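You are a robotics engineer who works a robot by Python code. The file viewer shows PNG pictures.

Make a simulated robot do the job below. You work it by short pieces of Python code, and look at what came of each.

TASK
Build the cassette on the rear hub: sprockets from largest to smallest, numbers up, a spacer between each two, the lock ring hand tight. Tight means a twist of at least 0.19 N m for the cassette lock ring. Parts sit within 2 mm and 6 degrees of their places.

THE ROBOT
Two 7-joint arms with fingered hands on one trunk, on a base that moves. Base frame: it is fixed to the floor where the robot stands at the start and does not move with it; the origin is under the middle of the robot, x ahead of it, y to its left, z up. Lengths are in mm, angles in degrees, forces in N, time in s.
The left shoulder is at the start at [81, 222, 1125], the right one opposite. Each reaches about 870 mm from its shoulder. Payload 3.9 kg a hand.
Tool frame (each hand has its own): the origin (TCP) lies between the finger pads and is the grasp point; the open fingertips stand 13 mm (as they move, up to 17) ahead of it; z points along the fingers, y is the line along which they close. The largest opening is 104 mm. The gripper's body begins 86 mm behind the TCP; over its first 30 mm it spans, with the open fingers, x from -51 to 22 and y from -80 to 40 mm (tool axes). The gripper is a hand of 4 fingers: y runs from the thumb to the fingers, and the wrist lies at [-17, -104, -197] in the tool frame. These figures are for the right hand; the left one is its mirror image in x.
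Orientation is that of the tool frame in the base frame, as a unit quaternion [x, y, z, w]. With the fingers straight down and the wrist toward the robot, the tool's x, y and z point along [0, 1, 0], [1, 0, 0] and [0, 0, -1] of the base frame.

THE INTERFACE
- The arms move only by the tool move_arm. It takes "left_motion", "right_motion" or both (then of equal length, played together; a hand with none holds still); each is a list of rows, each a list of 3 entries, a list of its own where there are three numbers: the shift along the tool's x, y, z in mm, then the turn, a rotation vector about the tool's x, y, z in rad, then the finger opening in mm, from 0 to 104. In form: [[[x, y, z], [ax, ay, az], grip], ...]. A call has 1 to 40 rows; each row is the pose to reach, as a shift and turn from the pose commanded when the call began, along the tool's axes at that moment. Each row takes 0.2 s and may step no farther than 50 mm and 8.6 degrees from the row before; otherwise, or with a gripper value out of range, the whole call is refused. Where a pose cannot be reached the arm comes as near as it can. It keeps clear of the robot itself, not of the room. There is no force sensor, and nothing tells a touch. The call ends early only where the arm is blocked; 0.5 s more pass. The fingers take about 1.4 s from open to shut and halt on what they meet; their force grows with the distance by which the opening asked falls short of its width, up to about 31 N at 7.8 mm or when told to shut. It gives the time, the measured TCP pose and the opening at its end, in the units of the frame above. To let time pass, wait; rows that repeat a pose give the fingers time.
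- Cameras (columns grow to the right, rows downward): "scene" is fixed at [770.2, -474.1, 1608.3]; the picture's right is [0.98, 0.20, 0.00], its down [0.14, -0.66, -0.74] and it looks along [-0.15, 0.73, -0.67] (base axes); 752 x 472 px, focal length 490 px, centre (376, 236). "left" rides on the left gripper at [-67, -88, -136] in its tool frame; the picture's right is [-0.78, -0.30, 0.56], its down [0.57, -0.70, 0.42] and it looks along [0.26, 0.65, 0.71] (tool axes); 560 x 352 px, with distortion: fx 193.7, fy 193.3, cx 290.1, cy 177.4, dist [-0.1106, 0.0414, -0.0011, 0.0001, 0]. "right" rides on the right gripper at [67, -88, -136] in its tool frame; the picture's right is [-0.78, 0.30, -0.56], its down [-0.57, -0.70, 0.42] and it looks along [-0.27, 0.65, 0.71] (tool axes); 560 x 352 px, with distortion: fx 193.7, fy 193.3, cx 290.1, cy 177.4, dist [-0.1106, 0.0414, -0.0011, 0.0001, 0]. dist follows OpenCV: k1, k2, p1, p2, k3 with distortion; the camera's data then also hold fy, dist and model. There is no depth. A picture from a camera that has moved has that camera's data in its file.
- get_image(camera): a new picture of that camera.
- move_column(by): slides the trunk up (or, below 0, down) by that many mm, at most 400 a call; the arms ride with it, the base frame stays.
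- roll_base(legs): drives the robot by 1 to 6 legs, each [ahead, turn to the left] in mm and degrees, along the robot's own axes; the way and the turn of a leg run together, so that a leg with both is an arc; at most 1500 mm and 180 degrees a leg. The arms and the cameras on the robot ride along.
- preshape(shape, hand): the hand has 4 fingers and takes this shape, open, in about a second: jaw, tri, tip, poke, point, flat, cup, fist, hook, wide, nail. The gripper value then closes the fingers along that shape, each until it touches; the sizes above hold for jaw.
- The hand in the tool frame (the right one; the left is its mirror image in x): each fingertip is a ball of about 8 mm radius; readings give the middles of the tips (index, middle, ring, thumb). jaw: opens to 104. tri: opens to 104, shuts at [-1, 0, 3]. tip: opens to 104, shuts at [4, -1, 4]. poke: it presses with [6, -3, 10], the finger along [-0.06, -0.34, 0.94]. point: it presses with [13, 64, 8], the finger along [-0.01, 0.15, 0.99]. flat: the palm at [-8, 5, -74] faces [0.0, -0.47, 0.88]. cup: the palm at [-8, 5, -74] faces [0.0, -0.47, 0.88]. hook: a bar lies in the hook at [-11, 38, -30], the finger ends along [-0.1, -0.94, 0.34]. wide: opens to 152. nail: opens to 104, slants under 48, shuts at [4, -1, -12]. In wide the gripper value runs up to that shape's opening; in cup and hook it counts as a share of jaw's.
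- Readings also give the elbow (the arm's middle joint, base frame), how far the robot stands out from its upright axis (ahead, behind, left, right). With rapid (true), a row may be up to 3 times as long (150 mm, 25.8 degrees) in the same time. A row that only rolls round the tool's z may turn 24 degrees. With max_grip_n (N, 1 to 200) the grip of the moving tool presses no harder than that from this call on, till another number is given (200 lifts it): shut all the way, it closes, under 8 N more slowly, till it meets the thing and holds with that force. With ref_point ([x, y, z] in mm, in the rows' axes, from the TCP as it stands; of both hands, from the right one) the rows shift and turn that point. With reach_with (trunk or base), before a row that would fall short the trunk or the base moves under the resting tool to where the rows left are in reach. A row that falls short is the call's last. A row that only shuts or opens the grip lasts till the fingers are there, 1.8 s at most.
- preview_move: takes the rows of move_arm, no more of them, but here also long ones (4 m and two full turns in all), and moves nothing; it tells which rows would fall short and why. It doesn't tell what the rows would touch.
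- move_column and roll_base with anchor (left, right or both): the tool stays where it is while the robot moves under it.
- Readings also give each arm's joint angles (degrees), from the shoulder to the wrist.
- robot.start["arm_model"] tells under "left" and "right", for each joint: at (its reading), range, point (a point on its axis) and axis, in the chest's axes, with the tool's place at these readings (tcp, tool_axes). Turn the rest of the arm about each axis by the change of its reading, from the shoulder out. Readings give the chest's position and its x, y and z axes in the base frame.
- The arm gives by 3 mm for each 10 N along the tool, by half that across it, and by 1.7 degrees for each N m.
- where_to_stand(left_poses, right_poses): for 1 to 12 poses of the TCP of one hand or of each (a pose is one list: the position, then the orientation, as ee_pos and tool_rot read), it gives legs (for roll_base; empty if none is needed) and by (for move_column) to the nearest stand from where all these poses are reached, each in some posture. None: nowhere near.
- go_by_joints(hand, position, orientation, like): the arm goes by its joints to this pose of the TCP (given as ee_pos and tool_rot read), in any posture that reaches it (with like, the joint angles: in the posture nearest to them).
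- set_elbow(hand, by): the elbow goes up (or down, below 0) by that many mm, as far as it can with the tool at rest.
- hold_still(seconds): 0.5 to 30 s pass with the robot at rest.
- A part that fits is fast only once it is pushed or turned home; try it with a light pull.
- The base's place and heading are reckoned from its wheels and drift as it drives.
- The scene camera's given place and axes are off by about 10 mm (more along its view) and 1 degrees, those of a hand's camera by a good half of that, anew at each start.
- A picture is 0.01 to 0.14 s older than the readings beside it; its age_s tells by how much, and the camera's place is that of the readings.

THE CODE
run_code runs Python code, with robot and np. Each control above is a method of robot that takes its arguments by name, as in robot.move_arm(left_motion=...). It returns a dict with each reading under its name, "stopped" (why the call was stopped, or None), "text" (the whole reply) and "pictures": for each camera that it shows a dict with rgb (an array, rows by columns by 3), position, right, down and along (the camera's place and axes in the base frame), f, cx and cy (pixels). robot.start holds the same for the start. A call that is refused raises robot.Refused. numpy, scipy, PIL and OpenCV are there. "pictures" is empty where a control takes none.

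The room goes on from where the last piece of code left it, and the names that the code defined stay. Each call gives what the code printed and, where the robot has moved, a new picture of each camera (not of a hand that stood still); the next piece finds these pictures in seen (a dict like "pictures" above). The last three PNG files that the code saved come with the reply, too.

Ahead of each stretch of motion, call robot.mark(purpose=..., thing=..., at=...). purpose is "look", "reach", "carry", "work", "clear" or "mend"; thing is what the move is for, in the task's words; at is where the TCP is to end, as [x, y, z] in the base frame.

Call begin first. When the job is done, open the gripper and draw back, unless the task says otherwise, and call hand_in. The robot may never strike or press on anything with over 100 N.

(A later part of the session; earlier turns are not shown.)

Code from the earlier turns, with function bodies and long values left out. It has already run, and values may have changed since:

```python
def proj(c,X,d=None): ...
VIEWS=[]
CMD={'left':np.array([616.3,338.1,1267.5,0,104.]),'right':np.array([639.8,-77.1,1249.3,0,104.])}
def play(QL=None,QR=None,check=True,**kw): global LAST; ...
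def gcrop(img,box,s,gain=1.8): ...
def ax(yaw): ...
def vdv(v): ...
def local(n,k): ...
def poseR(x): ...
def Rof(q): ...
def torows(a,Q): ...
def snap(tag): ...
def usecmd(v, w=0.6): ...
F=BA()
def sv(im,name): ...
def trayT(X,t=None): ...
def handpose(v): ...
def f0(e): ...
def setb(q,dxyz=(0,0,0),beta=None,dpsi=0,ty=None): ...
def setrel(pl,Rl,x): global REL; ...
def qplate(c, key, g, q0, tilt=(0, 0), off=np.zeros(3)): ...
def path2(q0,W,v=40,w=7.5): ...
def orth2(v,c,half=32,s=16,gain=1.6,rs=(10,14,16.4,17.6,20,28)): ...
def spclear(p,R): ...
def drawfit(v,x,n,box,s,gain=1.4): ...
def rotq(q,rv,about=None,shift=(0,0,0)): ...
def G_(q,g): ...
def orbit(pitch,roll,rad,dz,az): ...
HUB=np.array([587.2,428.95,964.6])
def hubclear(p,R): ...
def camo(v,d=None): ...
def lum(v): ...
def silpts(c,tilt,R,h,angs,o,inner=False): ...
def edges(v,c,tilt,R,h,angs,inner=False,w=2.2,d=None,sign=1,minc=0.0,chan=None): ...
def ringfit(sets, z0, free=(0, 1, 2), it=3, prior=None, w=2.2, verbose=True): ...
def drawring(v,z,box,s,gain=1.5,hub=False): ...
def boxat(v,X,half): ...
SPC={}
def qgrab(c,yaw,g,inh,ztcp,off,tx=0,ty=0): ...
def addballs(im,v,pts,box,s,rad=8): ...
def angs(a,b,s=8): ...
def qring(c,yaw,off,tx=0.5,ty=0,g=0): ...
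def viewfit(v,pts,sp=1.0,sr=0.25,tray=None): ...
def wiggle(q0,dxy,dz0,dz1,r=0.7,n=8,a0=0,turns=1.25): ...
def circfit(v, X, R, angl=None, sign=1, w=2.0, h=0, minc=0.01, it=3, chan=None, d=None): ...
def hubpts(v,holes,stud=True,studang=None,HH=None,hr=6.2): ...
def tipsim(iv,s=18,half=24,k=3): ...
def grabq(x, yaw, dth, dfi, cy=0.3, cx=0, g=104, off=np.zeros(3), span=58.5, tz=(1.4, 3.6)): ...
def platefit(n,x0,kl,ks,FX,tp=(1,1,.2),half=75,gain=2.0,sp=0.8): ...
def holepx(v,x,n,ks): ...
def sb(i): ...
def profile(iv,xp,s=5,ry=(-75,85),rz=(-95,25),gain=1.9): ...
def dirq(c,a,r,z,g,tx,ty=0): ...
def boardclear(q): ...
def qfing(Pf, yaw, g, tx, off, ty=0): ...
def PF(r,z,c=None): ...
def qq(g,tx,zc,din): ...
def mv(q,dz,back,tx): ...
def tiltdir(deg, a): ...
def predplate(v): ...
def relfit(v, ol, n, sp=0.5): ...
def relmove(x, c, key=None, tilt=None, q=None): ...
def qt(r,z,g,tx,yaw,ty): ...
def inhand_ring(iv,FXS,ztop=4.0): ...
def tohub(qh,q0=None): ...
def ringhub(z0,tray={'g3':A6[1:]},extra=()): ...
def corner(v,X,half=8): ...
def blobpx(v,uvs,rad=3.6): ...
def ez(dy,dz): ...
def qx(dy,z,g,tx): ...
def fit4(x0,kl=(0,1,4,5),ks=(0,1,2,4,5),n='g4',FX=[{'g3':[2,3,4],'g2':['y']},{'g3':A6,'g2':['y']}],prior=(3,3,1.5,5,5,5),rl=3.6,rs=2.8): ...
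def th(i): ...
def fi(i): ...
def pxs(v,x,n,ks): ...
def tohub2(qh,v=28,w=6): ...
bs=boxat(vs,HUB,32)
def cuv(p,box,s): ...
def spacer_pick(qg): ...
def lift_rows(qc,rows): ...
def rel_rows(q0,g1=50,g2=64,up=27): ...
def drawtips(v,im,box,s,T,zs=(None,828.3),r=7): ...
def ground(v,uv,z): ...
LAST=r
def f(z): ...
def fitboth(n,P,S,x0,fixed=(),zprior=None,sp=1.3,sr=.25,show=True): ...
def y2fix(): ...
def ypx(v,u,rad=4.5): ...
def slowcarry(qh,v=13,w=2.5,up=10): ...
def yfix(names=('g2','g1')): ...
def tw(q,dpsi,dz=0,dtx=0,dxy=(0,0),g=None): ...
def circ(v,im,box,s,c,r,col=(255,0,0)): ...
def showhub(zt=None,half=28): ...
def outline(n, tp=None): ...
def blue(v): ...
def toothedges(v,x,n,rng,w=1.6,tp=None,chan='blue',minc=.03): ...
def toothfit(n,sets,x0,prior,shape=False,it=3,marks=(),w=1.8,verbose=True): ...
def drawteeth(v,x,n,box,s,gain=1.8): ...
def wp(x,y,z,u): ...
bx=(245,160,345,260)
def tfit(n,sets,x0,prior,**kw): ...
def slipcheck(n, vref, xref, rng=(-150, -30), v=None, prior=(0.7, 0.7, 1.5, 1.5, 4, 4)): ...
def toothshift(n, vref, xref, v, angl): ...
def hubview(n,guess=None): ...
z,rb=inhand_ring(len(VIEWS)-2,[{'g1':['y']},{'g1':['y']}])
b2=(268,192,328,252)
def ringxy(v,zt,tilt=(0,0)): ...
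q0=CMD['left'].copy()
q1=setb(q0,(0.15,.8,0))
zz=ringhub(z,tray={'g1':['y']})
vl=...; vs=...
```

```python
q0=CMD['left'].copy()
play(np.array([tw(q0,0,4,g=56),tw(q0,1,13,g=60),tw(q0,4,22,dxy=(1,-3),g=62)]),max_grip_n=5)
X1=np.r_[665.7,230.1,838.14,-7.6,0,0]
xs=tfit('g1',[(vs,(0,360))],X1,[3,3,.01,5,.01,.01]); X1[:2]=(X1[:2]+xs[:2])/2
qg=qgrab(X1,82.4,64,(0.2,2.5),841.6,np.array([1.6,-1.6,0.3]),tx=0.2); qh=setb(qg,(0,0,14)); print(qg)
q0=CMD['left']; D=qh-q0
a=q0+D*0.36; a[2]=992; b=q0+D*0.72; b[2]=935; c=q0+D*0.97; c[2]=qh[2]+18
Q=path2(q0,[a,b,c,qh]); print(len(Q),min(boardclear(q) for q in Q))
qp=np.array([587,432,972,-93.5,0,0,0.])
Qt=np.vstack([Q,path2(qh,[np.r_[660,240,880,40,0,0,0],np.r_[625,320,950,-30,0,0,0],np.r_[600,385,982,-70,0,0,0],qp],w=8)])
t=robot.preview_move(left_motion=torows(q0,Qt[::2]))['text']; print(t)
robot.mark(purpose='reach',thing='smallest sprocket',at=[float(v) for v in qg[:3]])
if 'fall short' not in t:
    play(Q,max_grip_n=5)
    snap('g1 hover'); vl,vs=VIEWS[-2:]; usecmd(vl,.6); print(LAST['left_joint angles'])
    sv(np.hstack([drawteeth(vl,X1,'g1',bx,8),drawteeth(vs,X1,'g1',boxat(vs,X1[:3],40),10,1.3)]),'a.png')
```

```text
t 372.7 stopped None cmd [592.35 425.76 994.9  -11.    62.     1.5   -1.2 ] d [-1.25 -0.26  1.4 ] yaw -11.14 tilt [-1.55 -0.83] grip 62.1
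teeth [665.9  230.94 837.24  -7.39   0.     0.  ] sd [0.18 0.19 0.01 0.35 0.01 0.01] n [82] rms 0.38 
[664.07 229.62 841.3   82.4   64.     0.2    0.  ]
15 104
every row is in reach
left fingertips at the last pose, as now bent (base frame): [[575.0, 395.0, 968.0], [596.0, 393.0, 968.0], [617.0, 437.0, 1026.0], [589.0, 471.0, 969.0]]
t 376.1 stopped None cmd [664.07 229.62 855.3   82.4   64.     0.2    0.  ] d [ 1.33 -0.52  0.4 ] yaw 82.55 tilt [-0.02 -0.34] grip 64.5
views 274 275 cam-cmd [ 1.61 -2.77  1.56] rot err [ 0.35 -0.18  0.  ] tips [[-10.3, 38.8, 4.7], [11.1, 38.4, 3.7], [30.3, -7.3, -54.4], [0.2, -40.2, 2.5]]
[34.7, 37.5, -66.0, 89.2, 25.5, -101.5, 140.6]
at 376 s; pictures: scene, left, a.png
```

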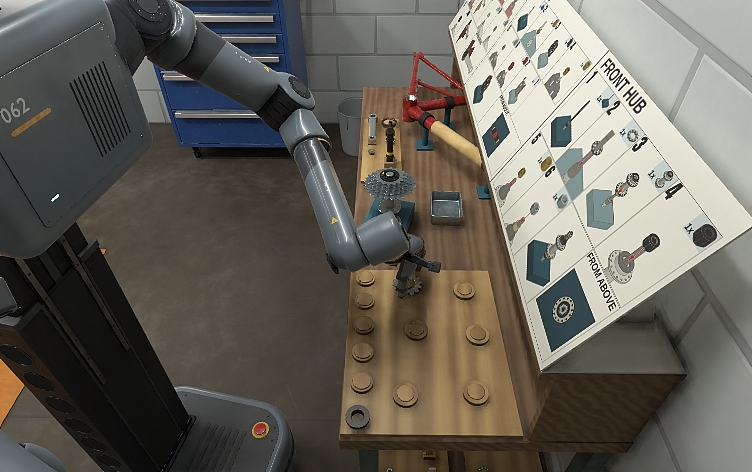

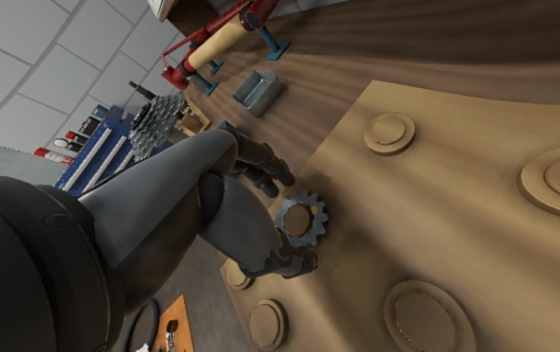

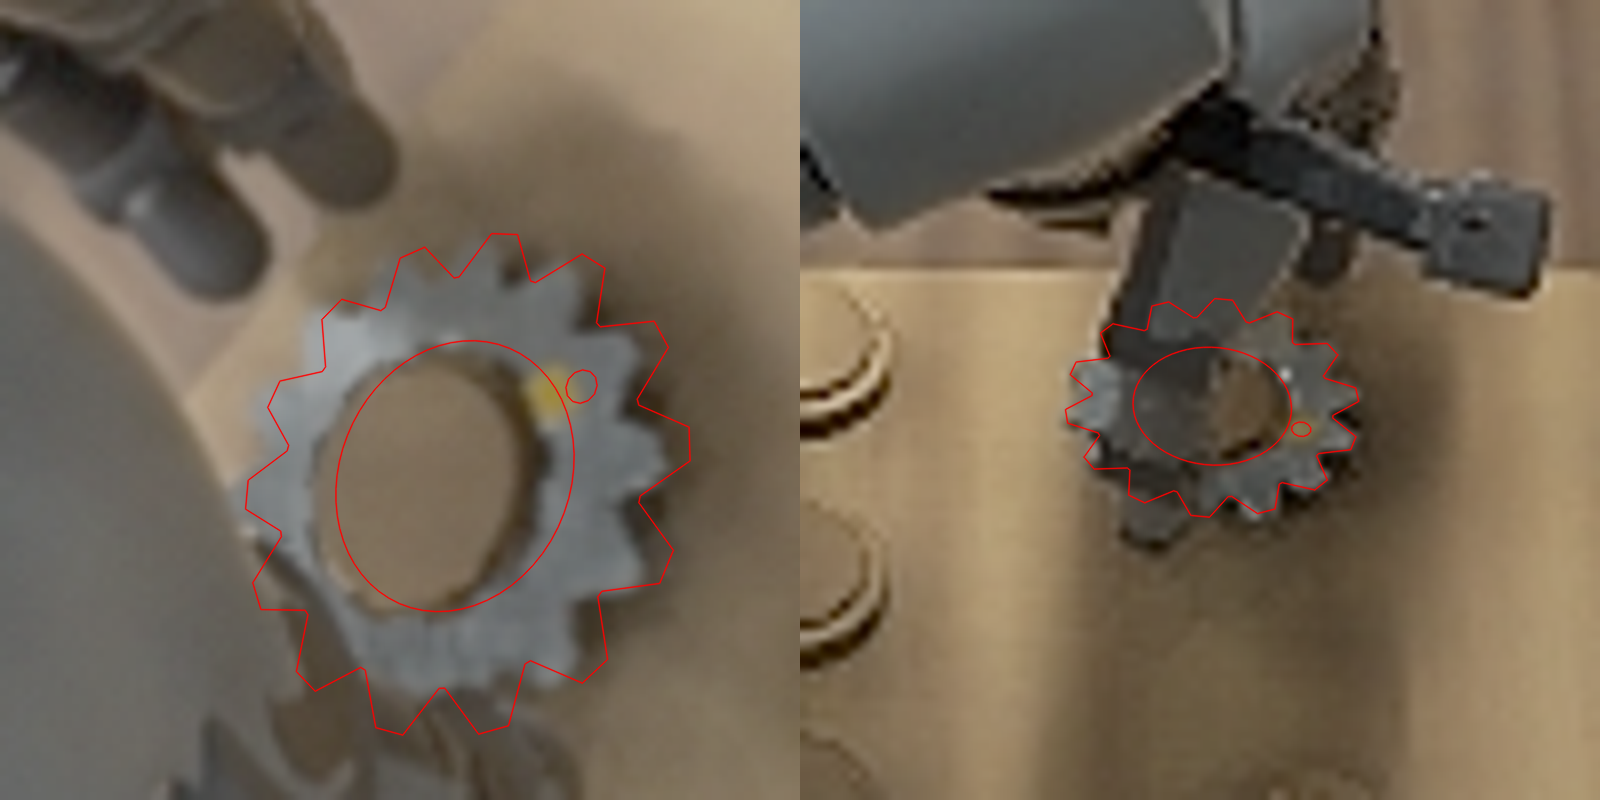

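```python
vl.pop('d',None)
uy=ypx(vl,cuv((549,394),bx,8))
viewfit(vl,[(X1[:3]+poseR(X1)@local('g1','y'),uy,.2)],sp=2,sr=.3)
pegs={n:trayT(F[n]) for n in ('g5','g4','g2')}; pegs['s1']=np.r_[SPC[1][:2]+[-.8,.8],838.1]; pegs['s2']=np.r_[SPC[2][:2]+[-.8,.8],838.1]
sv(np.hstack([orth2(vl,c,half=27,s=6,gain=2.0,rs=(15,21)) for c in pegs.values()]),'a.png')
sv(np.hstack([orth2(VIEWS[273],c,half=27,s=6,gain=1.2,rs=(15,21)) for c in pegs.values()]),'b.png')
xl=tfit('g1',[(vl,(-60,140))],X1,[3,3,.01,5,.01,.01])
pl,Rl=handpose(vl); print('in hand',Rl.T@(xl[:3]-pl),'normal',np.degrees(Rl.T[:2,2]),'key rel',xl[3]-np.degrees(np.arctan2(Rl[1,1],Rl[0,1])), 'pl-cmd',pl-CMD['left'][:3])
```

```text
view err [ 2.84 -0.74 -0.14  0.05  0.15 -0.03] res [ 0.1 -0. ]
teeth [666.51 230.67 837.24  -7.23   0.     0.  ] sd [0.1  0.14 0.01 0.21 0.01 0.01] n [43] rms 0.39 
in hand [ 0.9   2.81 15.78] normal [-0.32 -0.59] key rel -89.5562318257936 pl-cmd [ 2.9  -1.68 -1.35]
at 376 s; pictures: a.png, b.png
```

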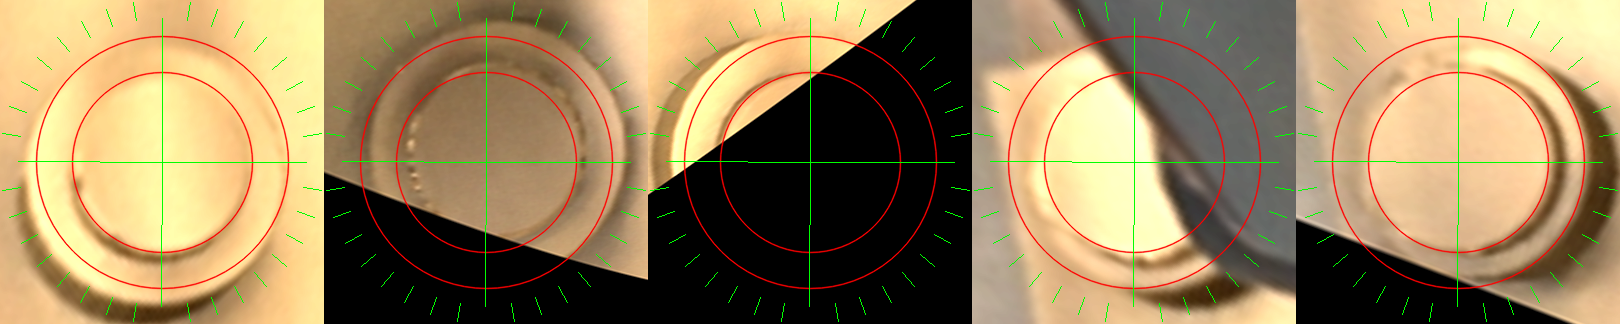

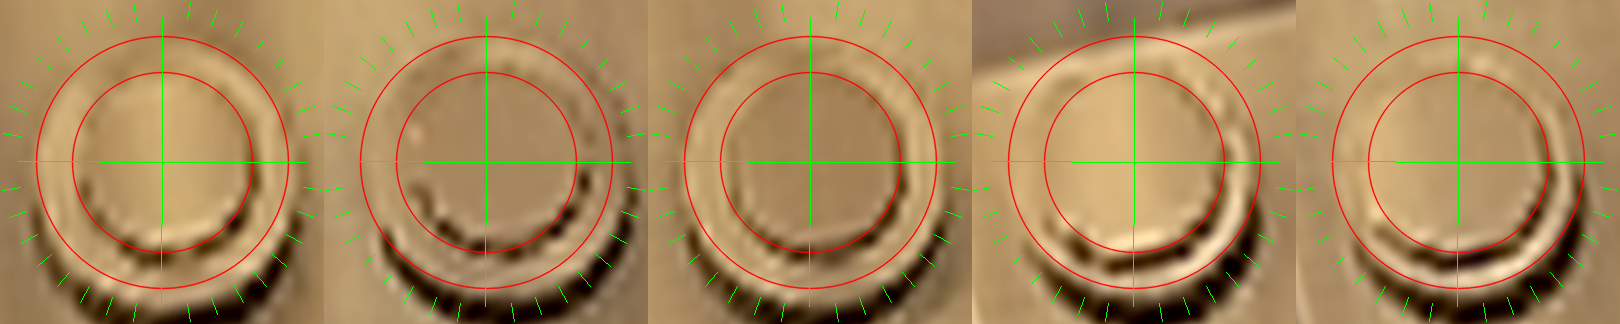

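```python
q0=CMD['left'].copy(); xh,yh=ax(q0[3])
qg=setb(q0,xh*0.7+yh*0.5); qg[2]=841.7; qg[5]=-0.1
Q=[q0+(qg-q0)*u for u in (0.3,0.7,0.95,1,1)]
qc=qg.copy(); qc[4]=0
vh1=vl
play(np.array(Q+[qc,qc]),max_grip_n=4.5)
snap('g1 closed'); vl,vs=VIEWS[-2:]; usecmd(vl,.6)
uy=ypx(vl,cuv((505,380),bx,8),6); print(uy)
viewfit(vl,[(X1[:3]+poseR(X1)@local('g1','y'),uy,.2)],sp=2,sr=.3)
xl=tfit('g1',[(vl,(-60,60))],X1,[3,3,.01,5,.01,.01],w=2.2)
pl,Rl=handpose(vl); print('in hand',Rl.T@(xl[:3]-pl),'normal',np.degrees(Rl.T[:2,2]),'key rel',xl[3]-np.degrees(np.arctan2(Rl[1,1],Rl[0,1])), 'pl-cmd',pl-CMD['left'][:3])
bxs=boxat(vs,X1[:3],40)
sv(np.hstack([drawteeth(vl,xl,'g1',bx,8,2.2),drawteeth(vs,X1,'g1',bxs,10,1.3)]),'a.png')
```

```text
t 378.0 stopped None cmd [663.44 230.2  841.7   82.4    0.    -0.1    0.  ] d [0.86 0.5  0.2 ] yaw 82.43 tilt [0.02 0.23] grip 57.1
views 276 277 cam-cmd [1.49 0.22 0.01] rot err [0.01 0.14 0.07] tips [[-10.1, 34.1, 3.5], [11.1, 34.3, 4.0], [30.3, -7.3, -54.4], [0.2, -38.8, 3.2]]
[307.95 205.99]
view err [ 2.53 -1.62  0.04  0.1   0.13 -0.03] res [ 0.1 -0.1]
teeth [666.25 229.52 837.24  -6.42  -0.    -0.  ] sd [0.16 0.32 0.01 0.61 0.01 0.01] n [26] rms 0.49 
in hand [ 0.22 -0.77  2.33] normal [0.01 0.1 ] key rel -88.65793883519258 pl-cmd [ 3.14  0.05 -1.22]
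at 378 s; pictures: scene, left, a.png
```

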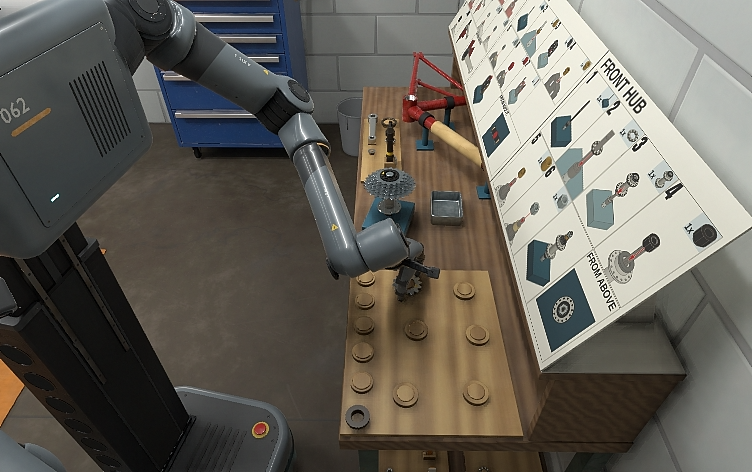

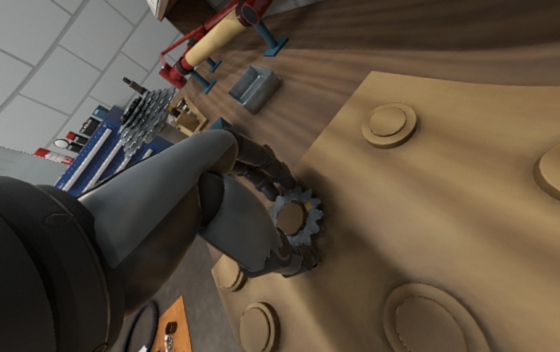

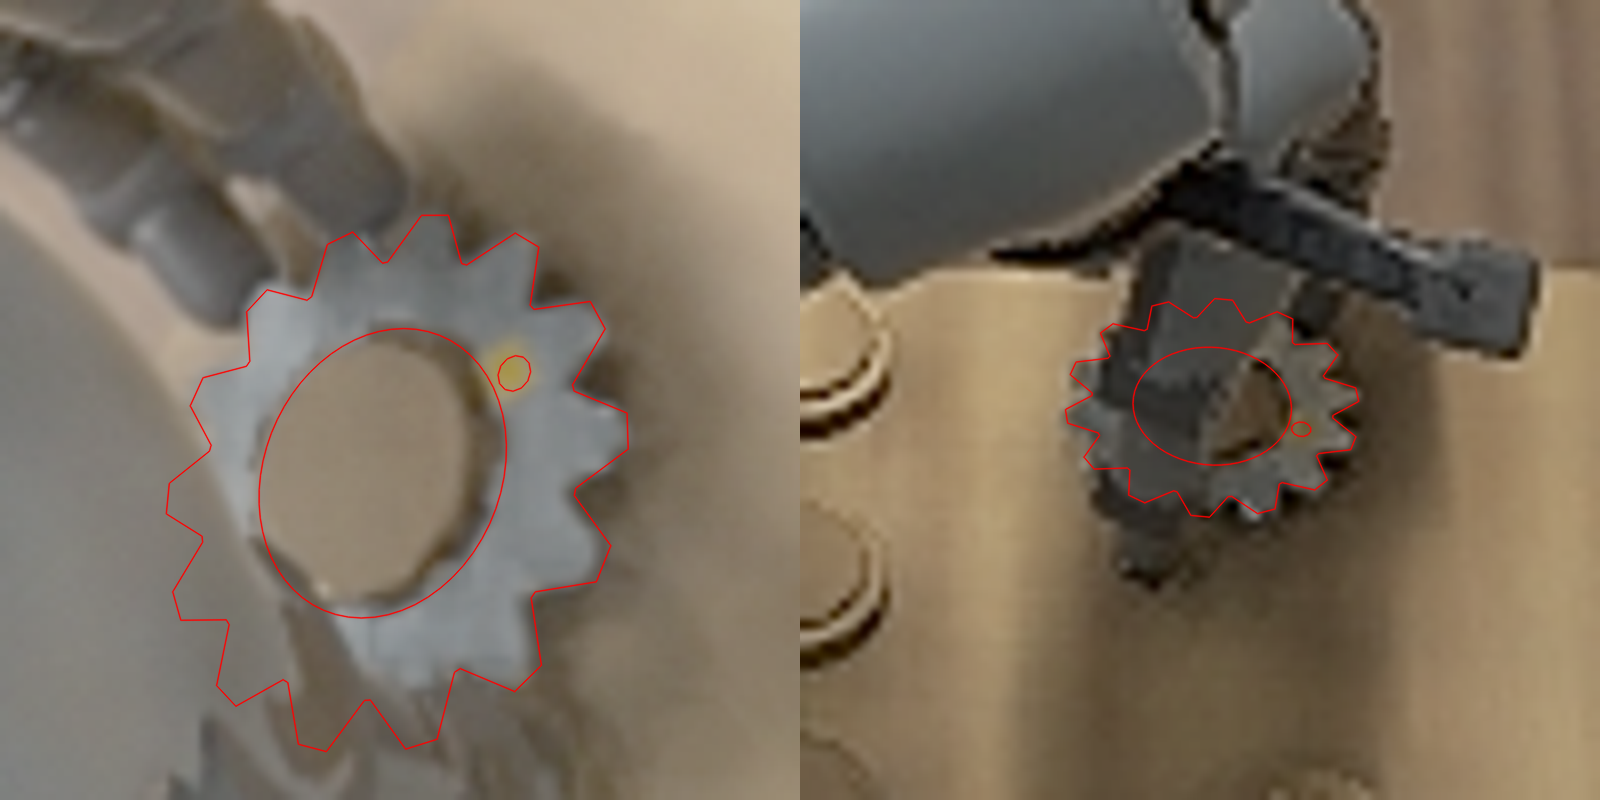

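```python
v1c=vl; x1c=xl.copy(); ya=uy.copy()
robot.mark(purpose='carry',thing='smallest sprocket',at=[587.0,429.0,971.0])
play(lift_rows(qc,[(.9,.3),(1.6,.8),(1.7,1.6),(1.7,3),(1.7,5.5)]),max_grip_n=4.5)
snap('g1 test'); vl,vs=VIEWS[-2:]; usecmd(vl,.6)
print(ypx(vl,ya,6)-ya, toothshift('g1',v1c,x1c,vl,(-60,140)))
sv(np.hstack([np.array(gcrop(v['c']['rgb'],bx,8,2.2)) for v in (v1c,vl)]),'a.png')
```

```text
t 379.4 stopped None cmd [663.66 231.89 847.2   82.4    0.    -0.1    0.  ] d [ 0.44 -0.39  0.8 ] yaw 82.43 tilt [-0.11  0.12] grip 54.4
views 278 279 cam-cmd [1.67 0.16 1.29] rot err [ 0.01  0.21 -0.01] tips [[-10.1, 34.1, 3.5], [11.7, 33.1, 4.7], [30.3, -6.7, -62.0], [0.4, -37.0, 2.8]]
[ 0.37 -0.61] [(122, [0.06, 0.12]), (-57, [1.14, -0.69]), (-32, [0.66, -0.41]), (-6, [-0.1, -0.02]), (19, [-0.15, 0.34]), (45, [-0.21, -0.39]), (70, [-0.25, 2.92])]
at 379 s; pictures: scene, left, a.png
```

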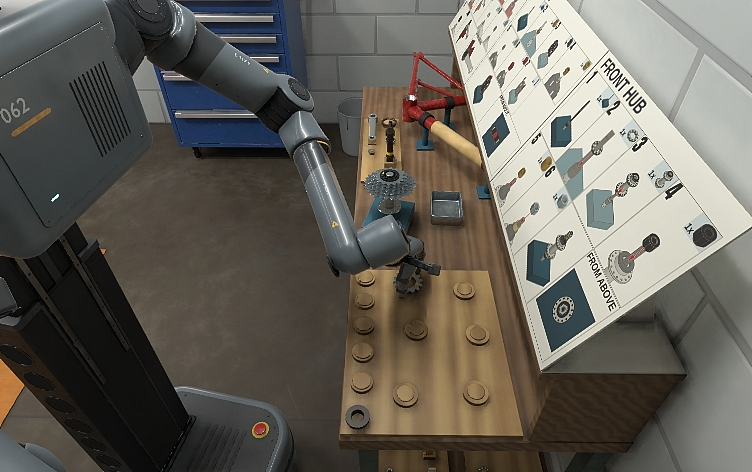

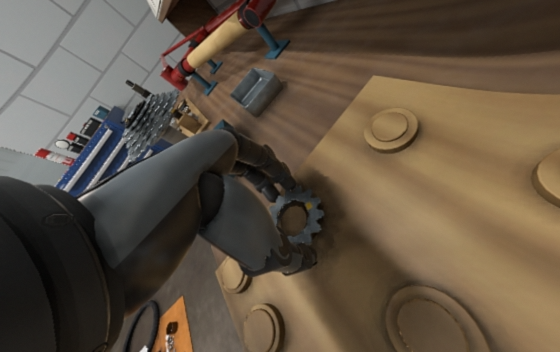

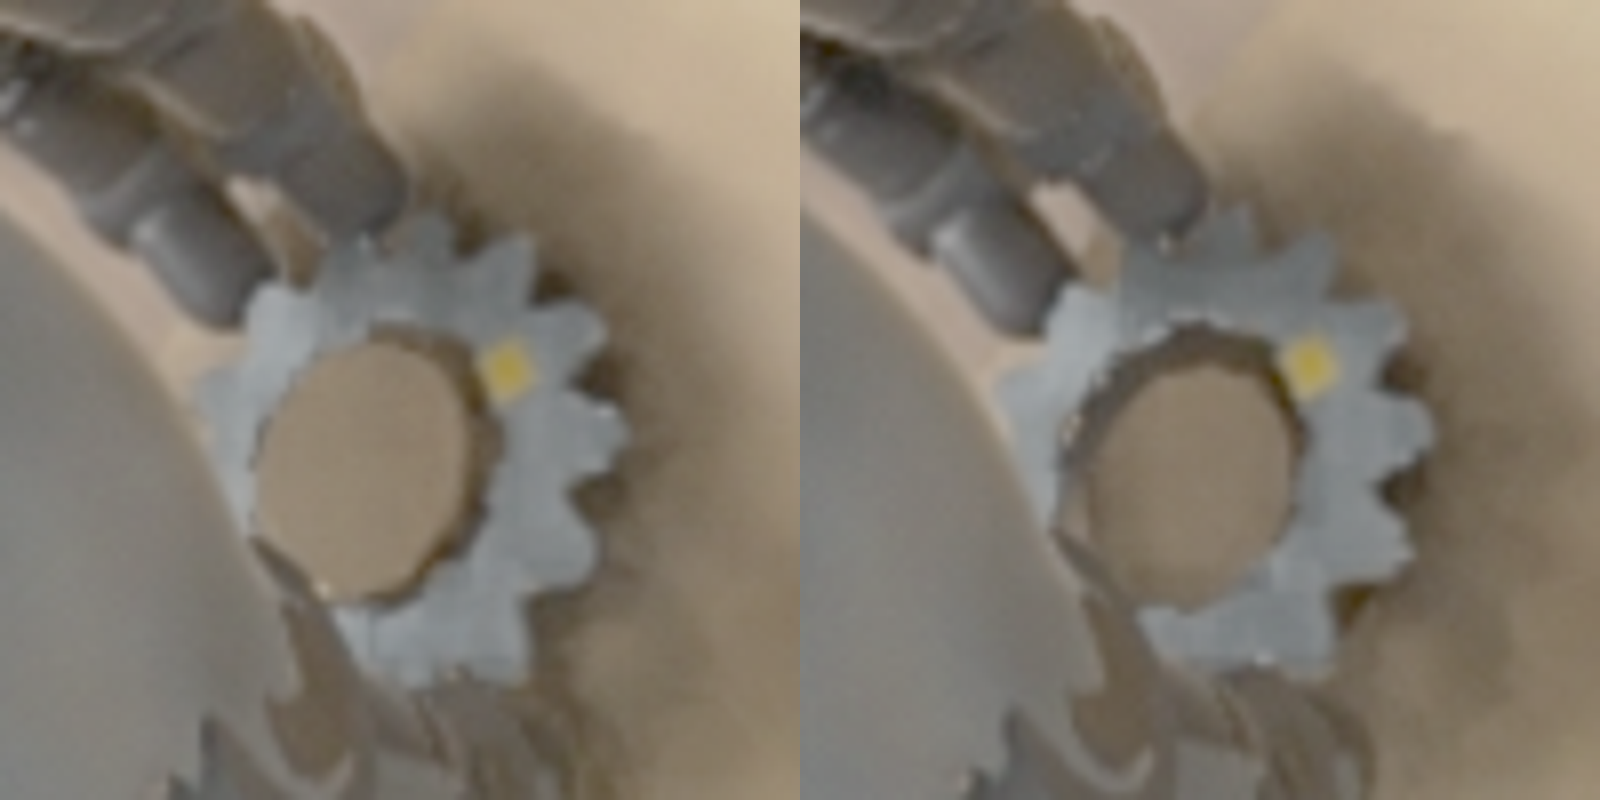

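```python
v1t=vl; ya=ypx(vl,ya,6)
q0=CMD['left'].copy()
qm=np.array([657,243,870,-10,0,0,0.])
a=setb(q0,(0,0.5,12),dpsi=-10)
Q=path2(q0,[a,qm],v=6,w=4.2); print(len(Q))
play(Q,max_grip_n=4.5)
snap('g1 mid'); vl,vs=VIEWS[-2:]; usecmd(vl,.6)
print(ypx(vl,ya,6)-ya)
sv(np.hstack([np.array(gcrop(vl['c']['rgb'],bx,8,2.2)),np.array(gcrop(vs['c']['rgb'],boxat(vs,qm[:3],32),12.5,1.3))]),'a.png')
```

```text
24
t 384.5 stopped None cmd [657. 243. 870. -10.   0.  -0.   0.] d [0.3 0.2 0.2] yaw -9.98 tilt [0.18 0.15] grip 53.0
views 280 281 cam-cmd [-0.13 -1.02  0.33] rot err [-0.09  0.08  0.04] tips [[-10.1, 34.1, 3.5], [11.4, 33.8, 4.0], [30.3, -6.7, -62.0], [0.4, -37.0, 2.8]]
[-0.47 -0.69]
at 385 s; pictures: scene, left, a.png
```

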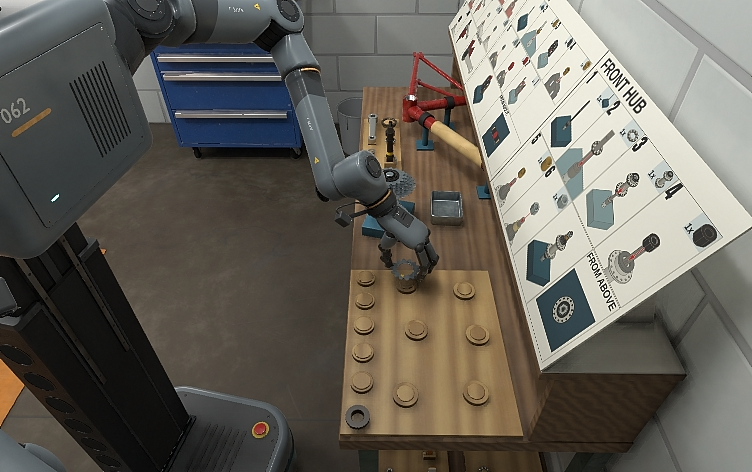

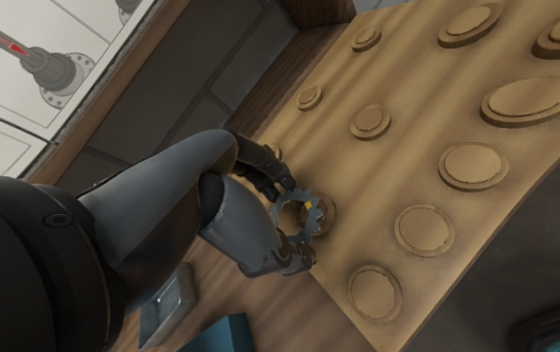

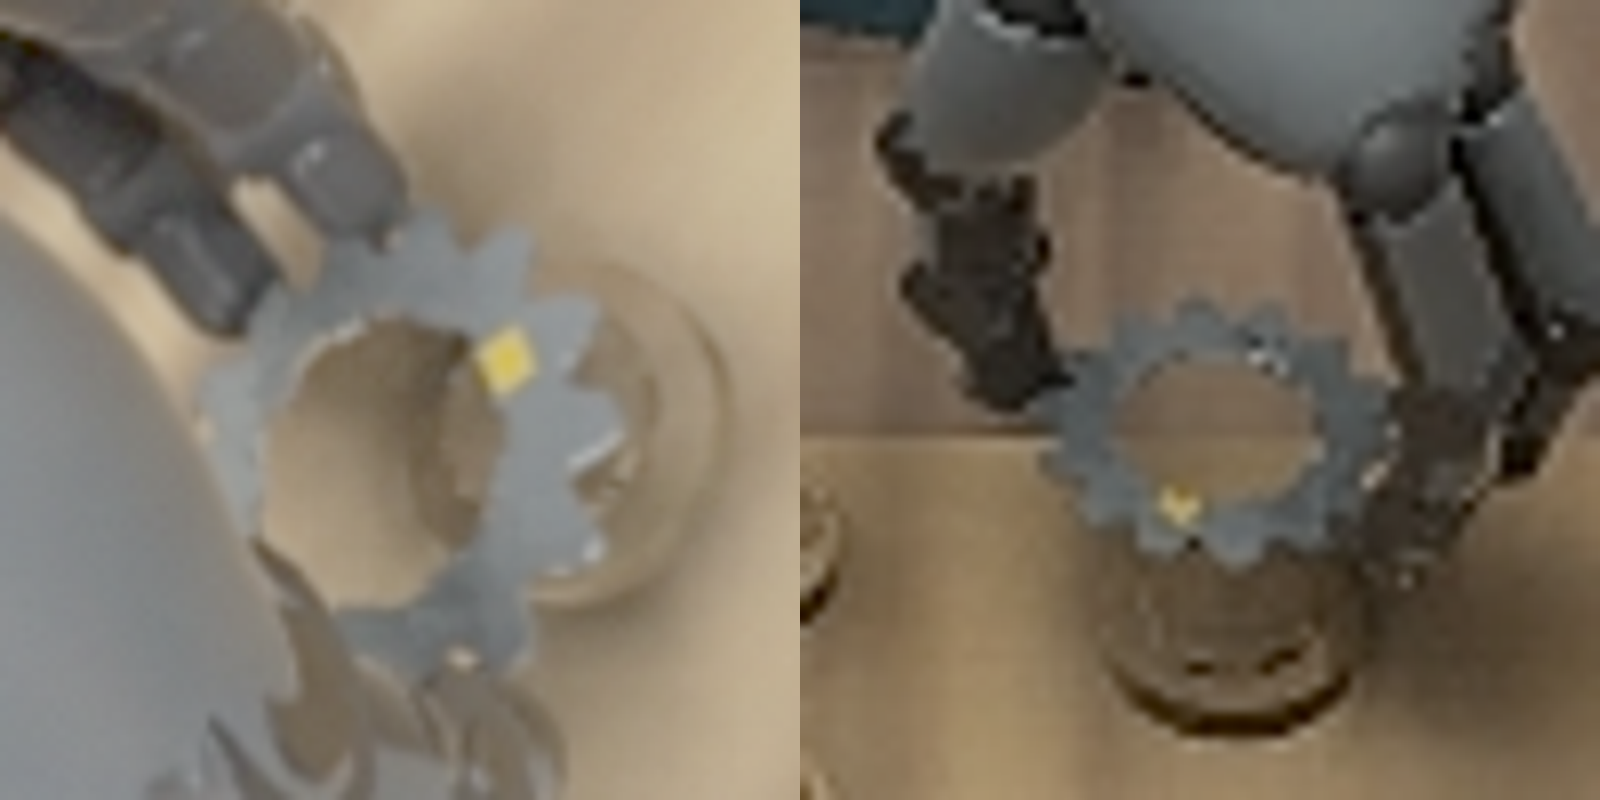

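```python
vl.pop('d',None)
# hand view from peg bosses seen by both cameras
ex=[]
for nm,c in dict(s1=np.r_[SPC[1][:2]+[-.8,.8],838.3],s2=np.r_[SPC[2][:2]+[-.8,.8],838.3],s3=np.r_[SPC[3][:2]+[-.8,.8],838.3],g4=trayT(F['g4'])+[1.5,1.5,.2]).items():
    pegs[nm]=c
sv(np.vstack([np.hstack([orth2(v,pegs[k],half=25,s=8,gain=g_,rs=(15.5,)) for k in ('s1','s2','s3','g4')]) for v,g_ in ((vl,1.5),(VIEWS[273],1.2))]),'b.png')
pl,Rl=handpose(vl)
x0=np.r_[pl+Rl@np.array([0.3,1,2.8]),-99.5,0,0]
um=[(vl,ypx(vl,ya,6)),(vs,ypx(vs,cuv((380,505),boxat(vs,qm[:3],32),12.5),3))]
x=tfit('g1',[(vl,(-150,40)),(vs,(190,300)),(vs,(30,150))],x0,[2,2,2,3,4,4],marks=[],it=4)
print('in hand',Rl.T@(x[:3]-pl),'normal',np.degrees((Rl.T@poseR(x))[:2,2]),'key rel',x[3]-np.degrees(np.arctan2(Rl[1,1],Rl[0,1])))
for v,u in um: print(proj(v['c'],x[:3]+poseR(x)@local('g1','y'),vdv(v))[0]-u)
sv(np.hstack([drawteeth(vl,x,'g1',bx,8,2.2),drawteeth(vs,x,'g1',boxat(vs,qm[:3],32),12.5,1.3)]),'a.png')
```

```text
teeth [658.39 243.03 865.7  -98.86   0.83   2.11] sd [0.16 0.11 0.23 0.21 0.47 0.56] n [37, 22, 24] rms 0.34 
in hand [0.73 1.97 3.15] normal [-0.37  2.31] key rel -88.819510239014
[-0.17 -0.39]
[-0.56  1.16]
at 385 s; pictures: b.png, a.png
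```

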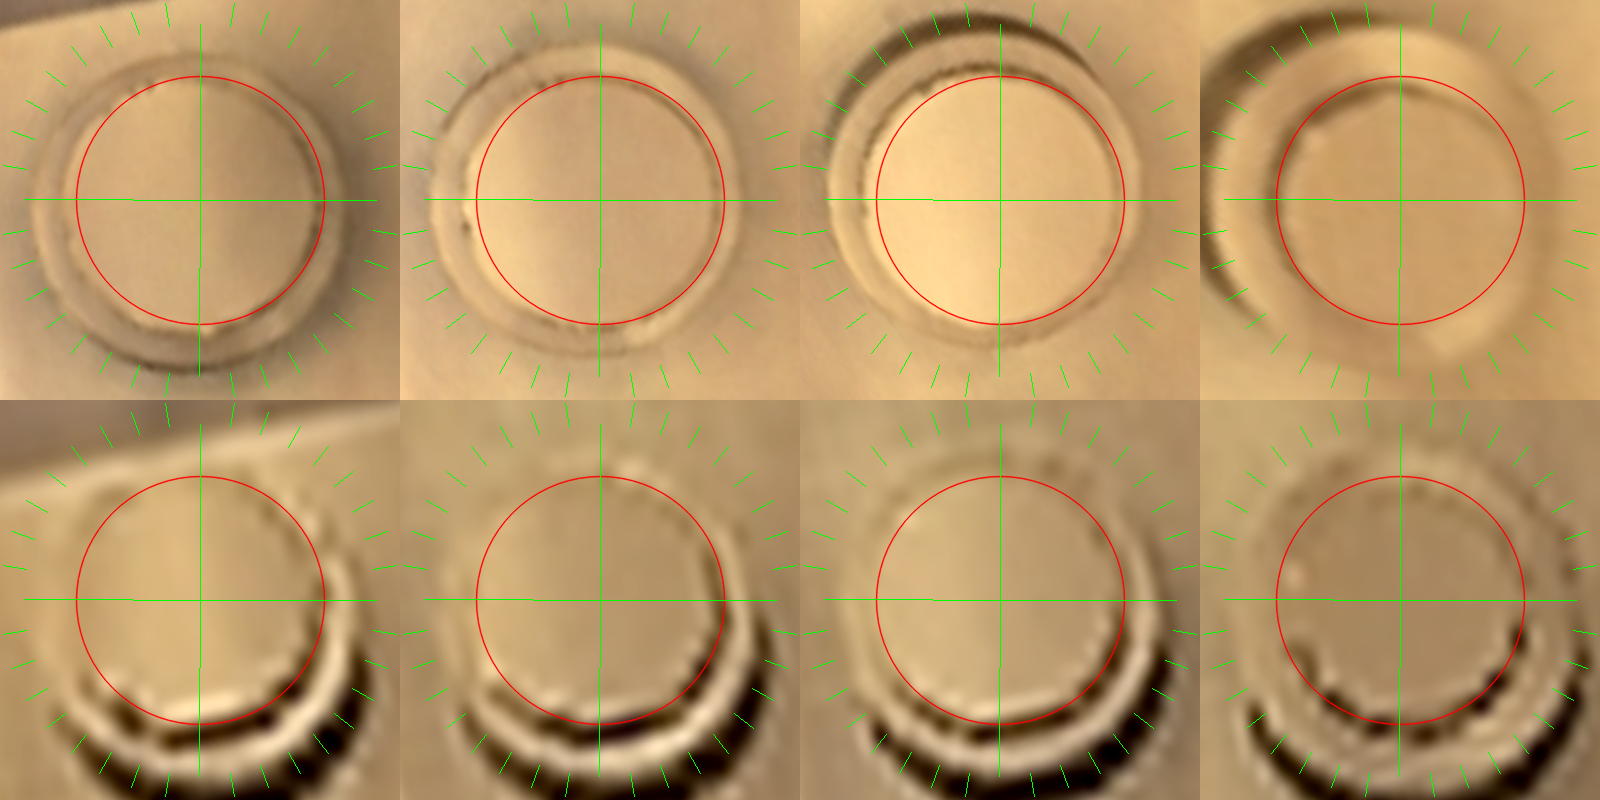

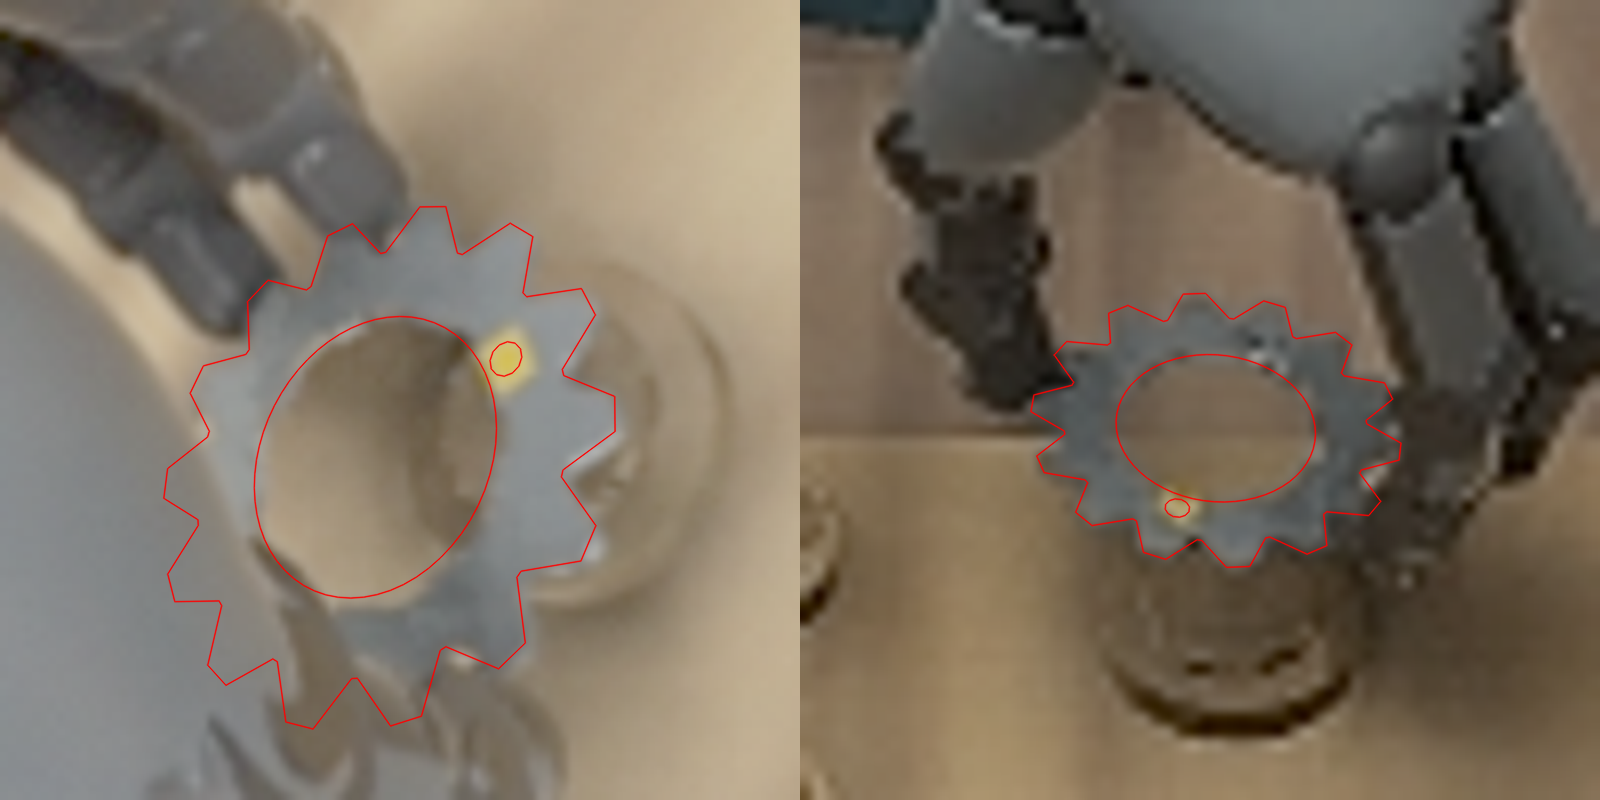

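```python
vl.pop('d',None)
ex=[(pegs[k]+np.r_[sx,sy,0],proj(vl['c'],pegs[k]+np.r_[hx,hy,0],vdv(vl))[0],.3) for k,hx,hy,sx,sy in (('s1',-1.3,-.6,-.6,-.1),('s2',-1.1,-.3,-.4,0),('s3',-1.1,.2,-.5,.3),('g4',-.7,-1,0,-.6))]
viewfit(vl,ex); pl,Rl=handpose(vl)
x=tfit('g1',[(vl,(-170,40)),(vs,(190,300)),(vs,(30,150))],np.r_[x[:4],0,0.5],[2,2,2,3,2,2],marks=[],it=4,w=2.2)
print('in hand',Rl.T@(x[:3]-pl),'normal',np.degrees((Rl.T@poseR(x))[:2,2]),'key rel',x[3]-np.degrees(np.arctan2(Rl[1,1],Rl[0,1])))
setrel(pl,Rl,x); v1m,x1m=vl,x.copy(); ya=ypx(vl,ya,6)
off=np.array([0.7,3.0,0.3])
qh=qplate(np.r_[HUB[:2],970.6],176.7,0,np.r_[0,0,0,-93,0,0,0],off=off); print(qh)
q0=CMD['left']; D=qh-q0; L=np.linalg.norm(D[:2])
a=q0+D*0.08; a[2]=886; b=q0+D*(1-130/L); b[2]=940; c=q0+D*(1-70/L); c[2]=qh[2]+7; d=q0+D*(1-10/L); d[2]=qh[2]+8
Q=path2(q0,[a,b,c,d,qh],v=12.5,w=4.2); print(len(Q),min(spclear(q[:3],Rof(q)) for q in Q)); print(np.round(Q[::2,:4]))
play(Q,max_grip_n=4.5)
snap('g1 hub hover'); vl,vs=VIEWS[-2:]; usecmd(vl,.6)
print(ypx(vl,ya,5)-ya)
sv(np.hstack([np.array(gcrop(vl['c']['rgb'],bx,8.8,1.8)),np.array(gcrop(vs['c']['rgb'],bs,13.75,1.4))]),'a.png')
```

```text
view err [-0.62 -0.36  0.17 -0.01 -0.02  0.05] res [-0.3 -0.1 -0.2 -0.2  0.5 -0.2 -0.2  0.7]
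teeth [658.46 243.18 865.9  -98.98  -0.03   0.11] sd [0.15 0.11 0.23 0.18 0.44 0.45] n [46, 22, 24] rms 0.34 
in hand [0.48 1.46 3.37] normal [0.18 0.19] key rel -88.91025930265958
[586.12 427.46 973.66 -94.39   0.    -0.19   0.18]
26 148.1001206707059
[[656. 246. 873. -11.]
 [651. 260. 888. -18.]
 [645. 275. 906. -25.]
 [639. 290. 924. -32.]
 [633. 305. 939. -39.]
 [627. 321. 954. -45.]
 [621. 336. 968. -52.]
 [616. 351. 978. -59.]
 [610. 366. 981. -66.]
 [604. 381. 981. -73.]
 [598. 397. 982. -80.]
 [592. 412. 982. -87.]
 [587. 425. 977. -93.]]
t 390.0 stopped None cmd [586.12 427.46 973.66 -94.39   0.    -0.19   0.18] d [-1.22  0.24  0.24] yaw -94.36 tilt [-0.11  0.  ] grip 52.9
views 282 283 cam-cmd [-0.07  0.52  0.68] rot err [ 0.22 -0.36 -0.13] tips [[-10.1, 34.1, 3.5], [11.4, 33.8, 4.0], [30.3, -6.7, -62.0], [0.4, -37.0, 2.8]]
[ 0.19 -0.23]
at 390 s; pictures: scene, left, a.png
```

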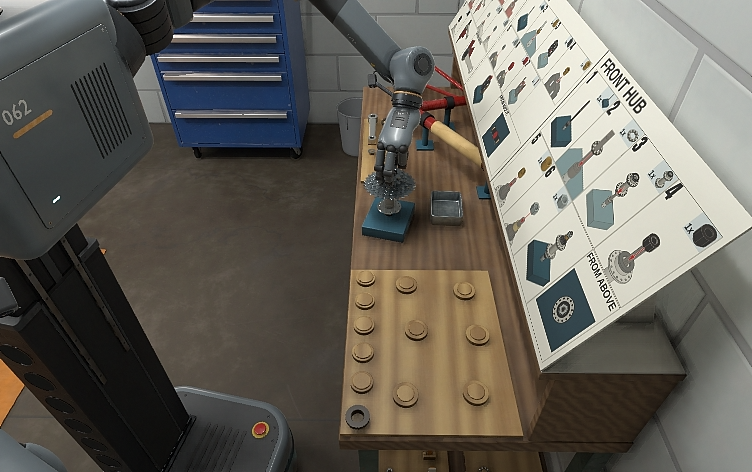

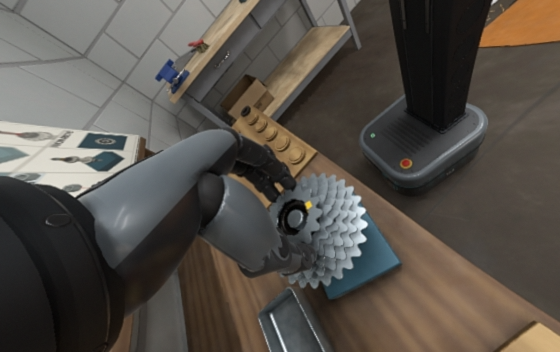

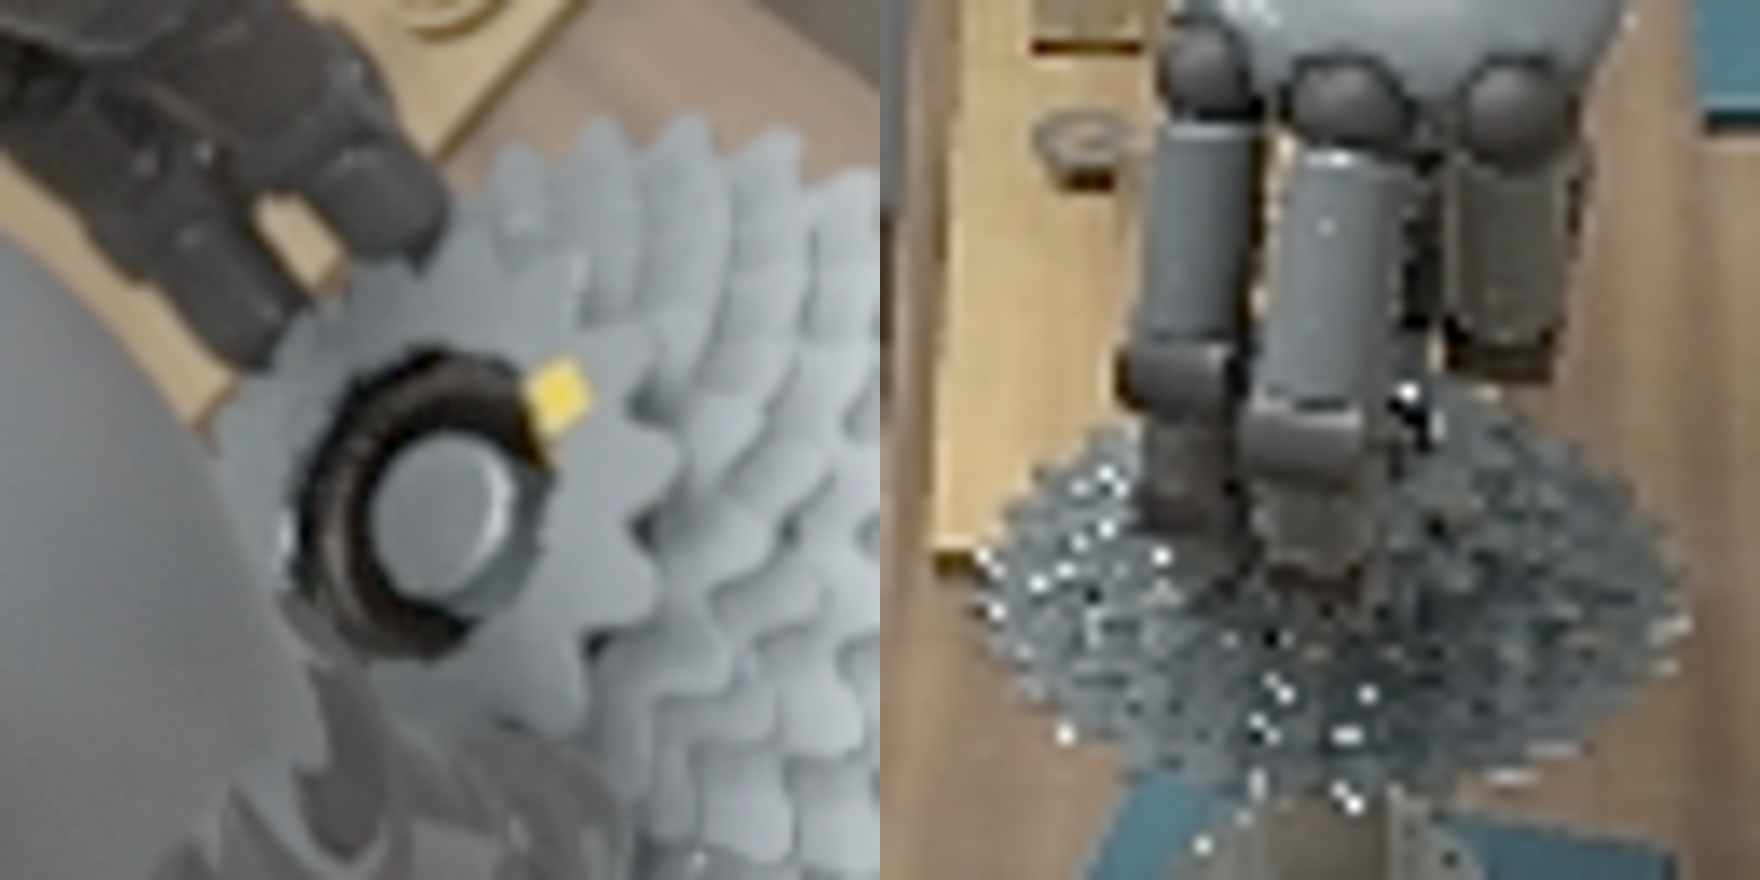

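```python
xp=hubview('g1',cuv((441,517),bx,8.8))
print(proj(vl['c'],xp[:3]+poseR(xp)@local('g1','y'),vl['d'])[0]-ypx(vl,ya,4))
for iv in (176,178,180): print(VIEWS[iv]['tag'],VIEWS[iv]['cmd'],np.array(VIEWS[iv]['r']['left_ee_pos'])-VIEWS[iv]['cmd'][:3])
```

```text
view err [-0.22  2.36 -0.39 -0.21 -0.02  0.01] res [-0.   0.1]
view err [-0.17  2.62 -0.41 -0.22 -0.02  0.01] res [-0.   0.1]
[294.53 217.91] 24 [587.61 428.4  969.22 176.96   0.41   0.25] offset [ 0.41 -0.55  4.62] true-cmd [ 1.12  2.42 -1.07]
[0.11 0.19]
g4 hub hover [586.5  435.7  972.82 -85.75   0.    -0.68   1.47] [-0.4  -0.1  -1.22]
g4 on [585.55 434.22 968.68 -85.86   0.    -0.35   1.1 ] [0.55 0.38 1.12]
g4 on2 [585.75 434.42 966.28 -85.86   0.    -0.35   1.1 ] [ 0.35 -0.72  0.12]
at 390 s; pictures: b.png, a.png
```

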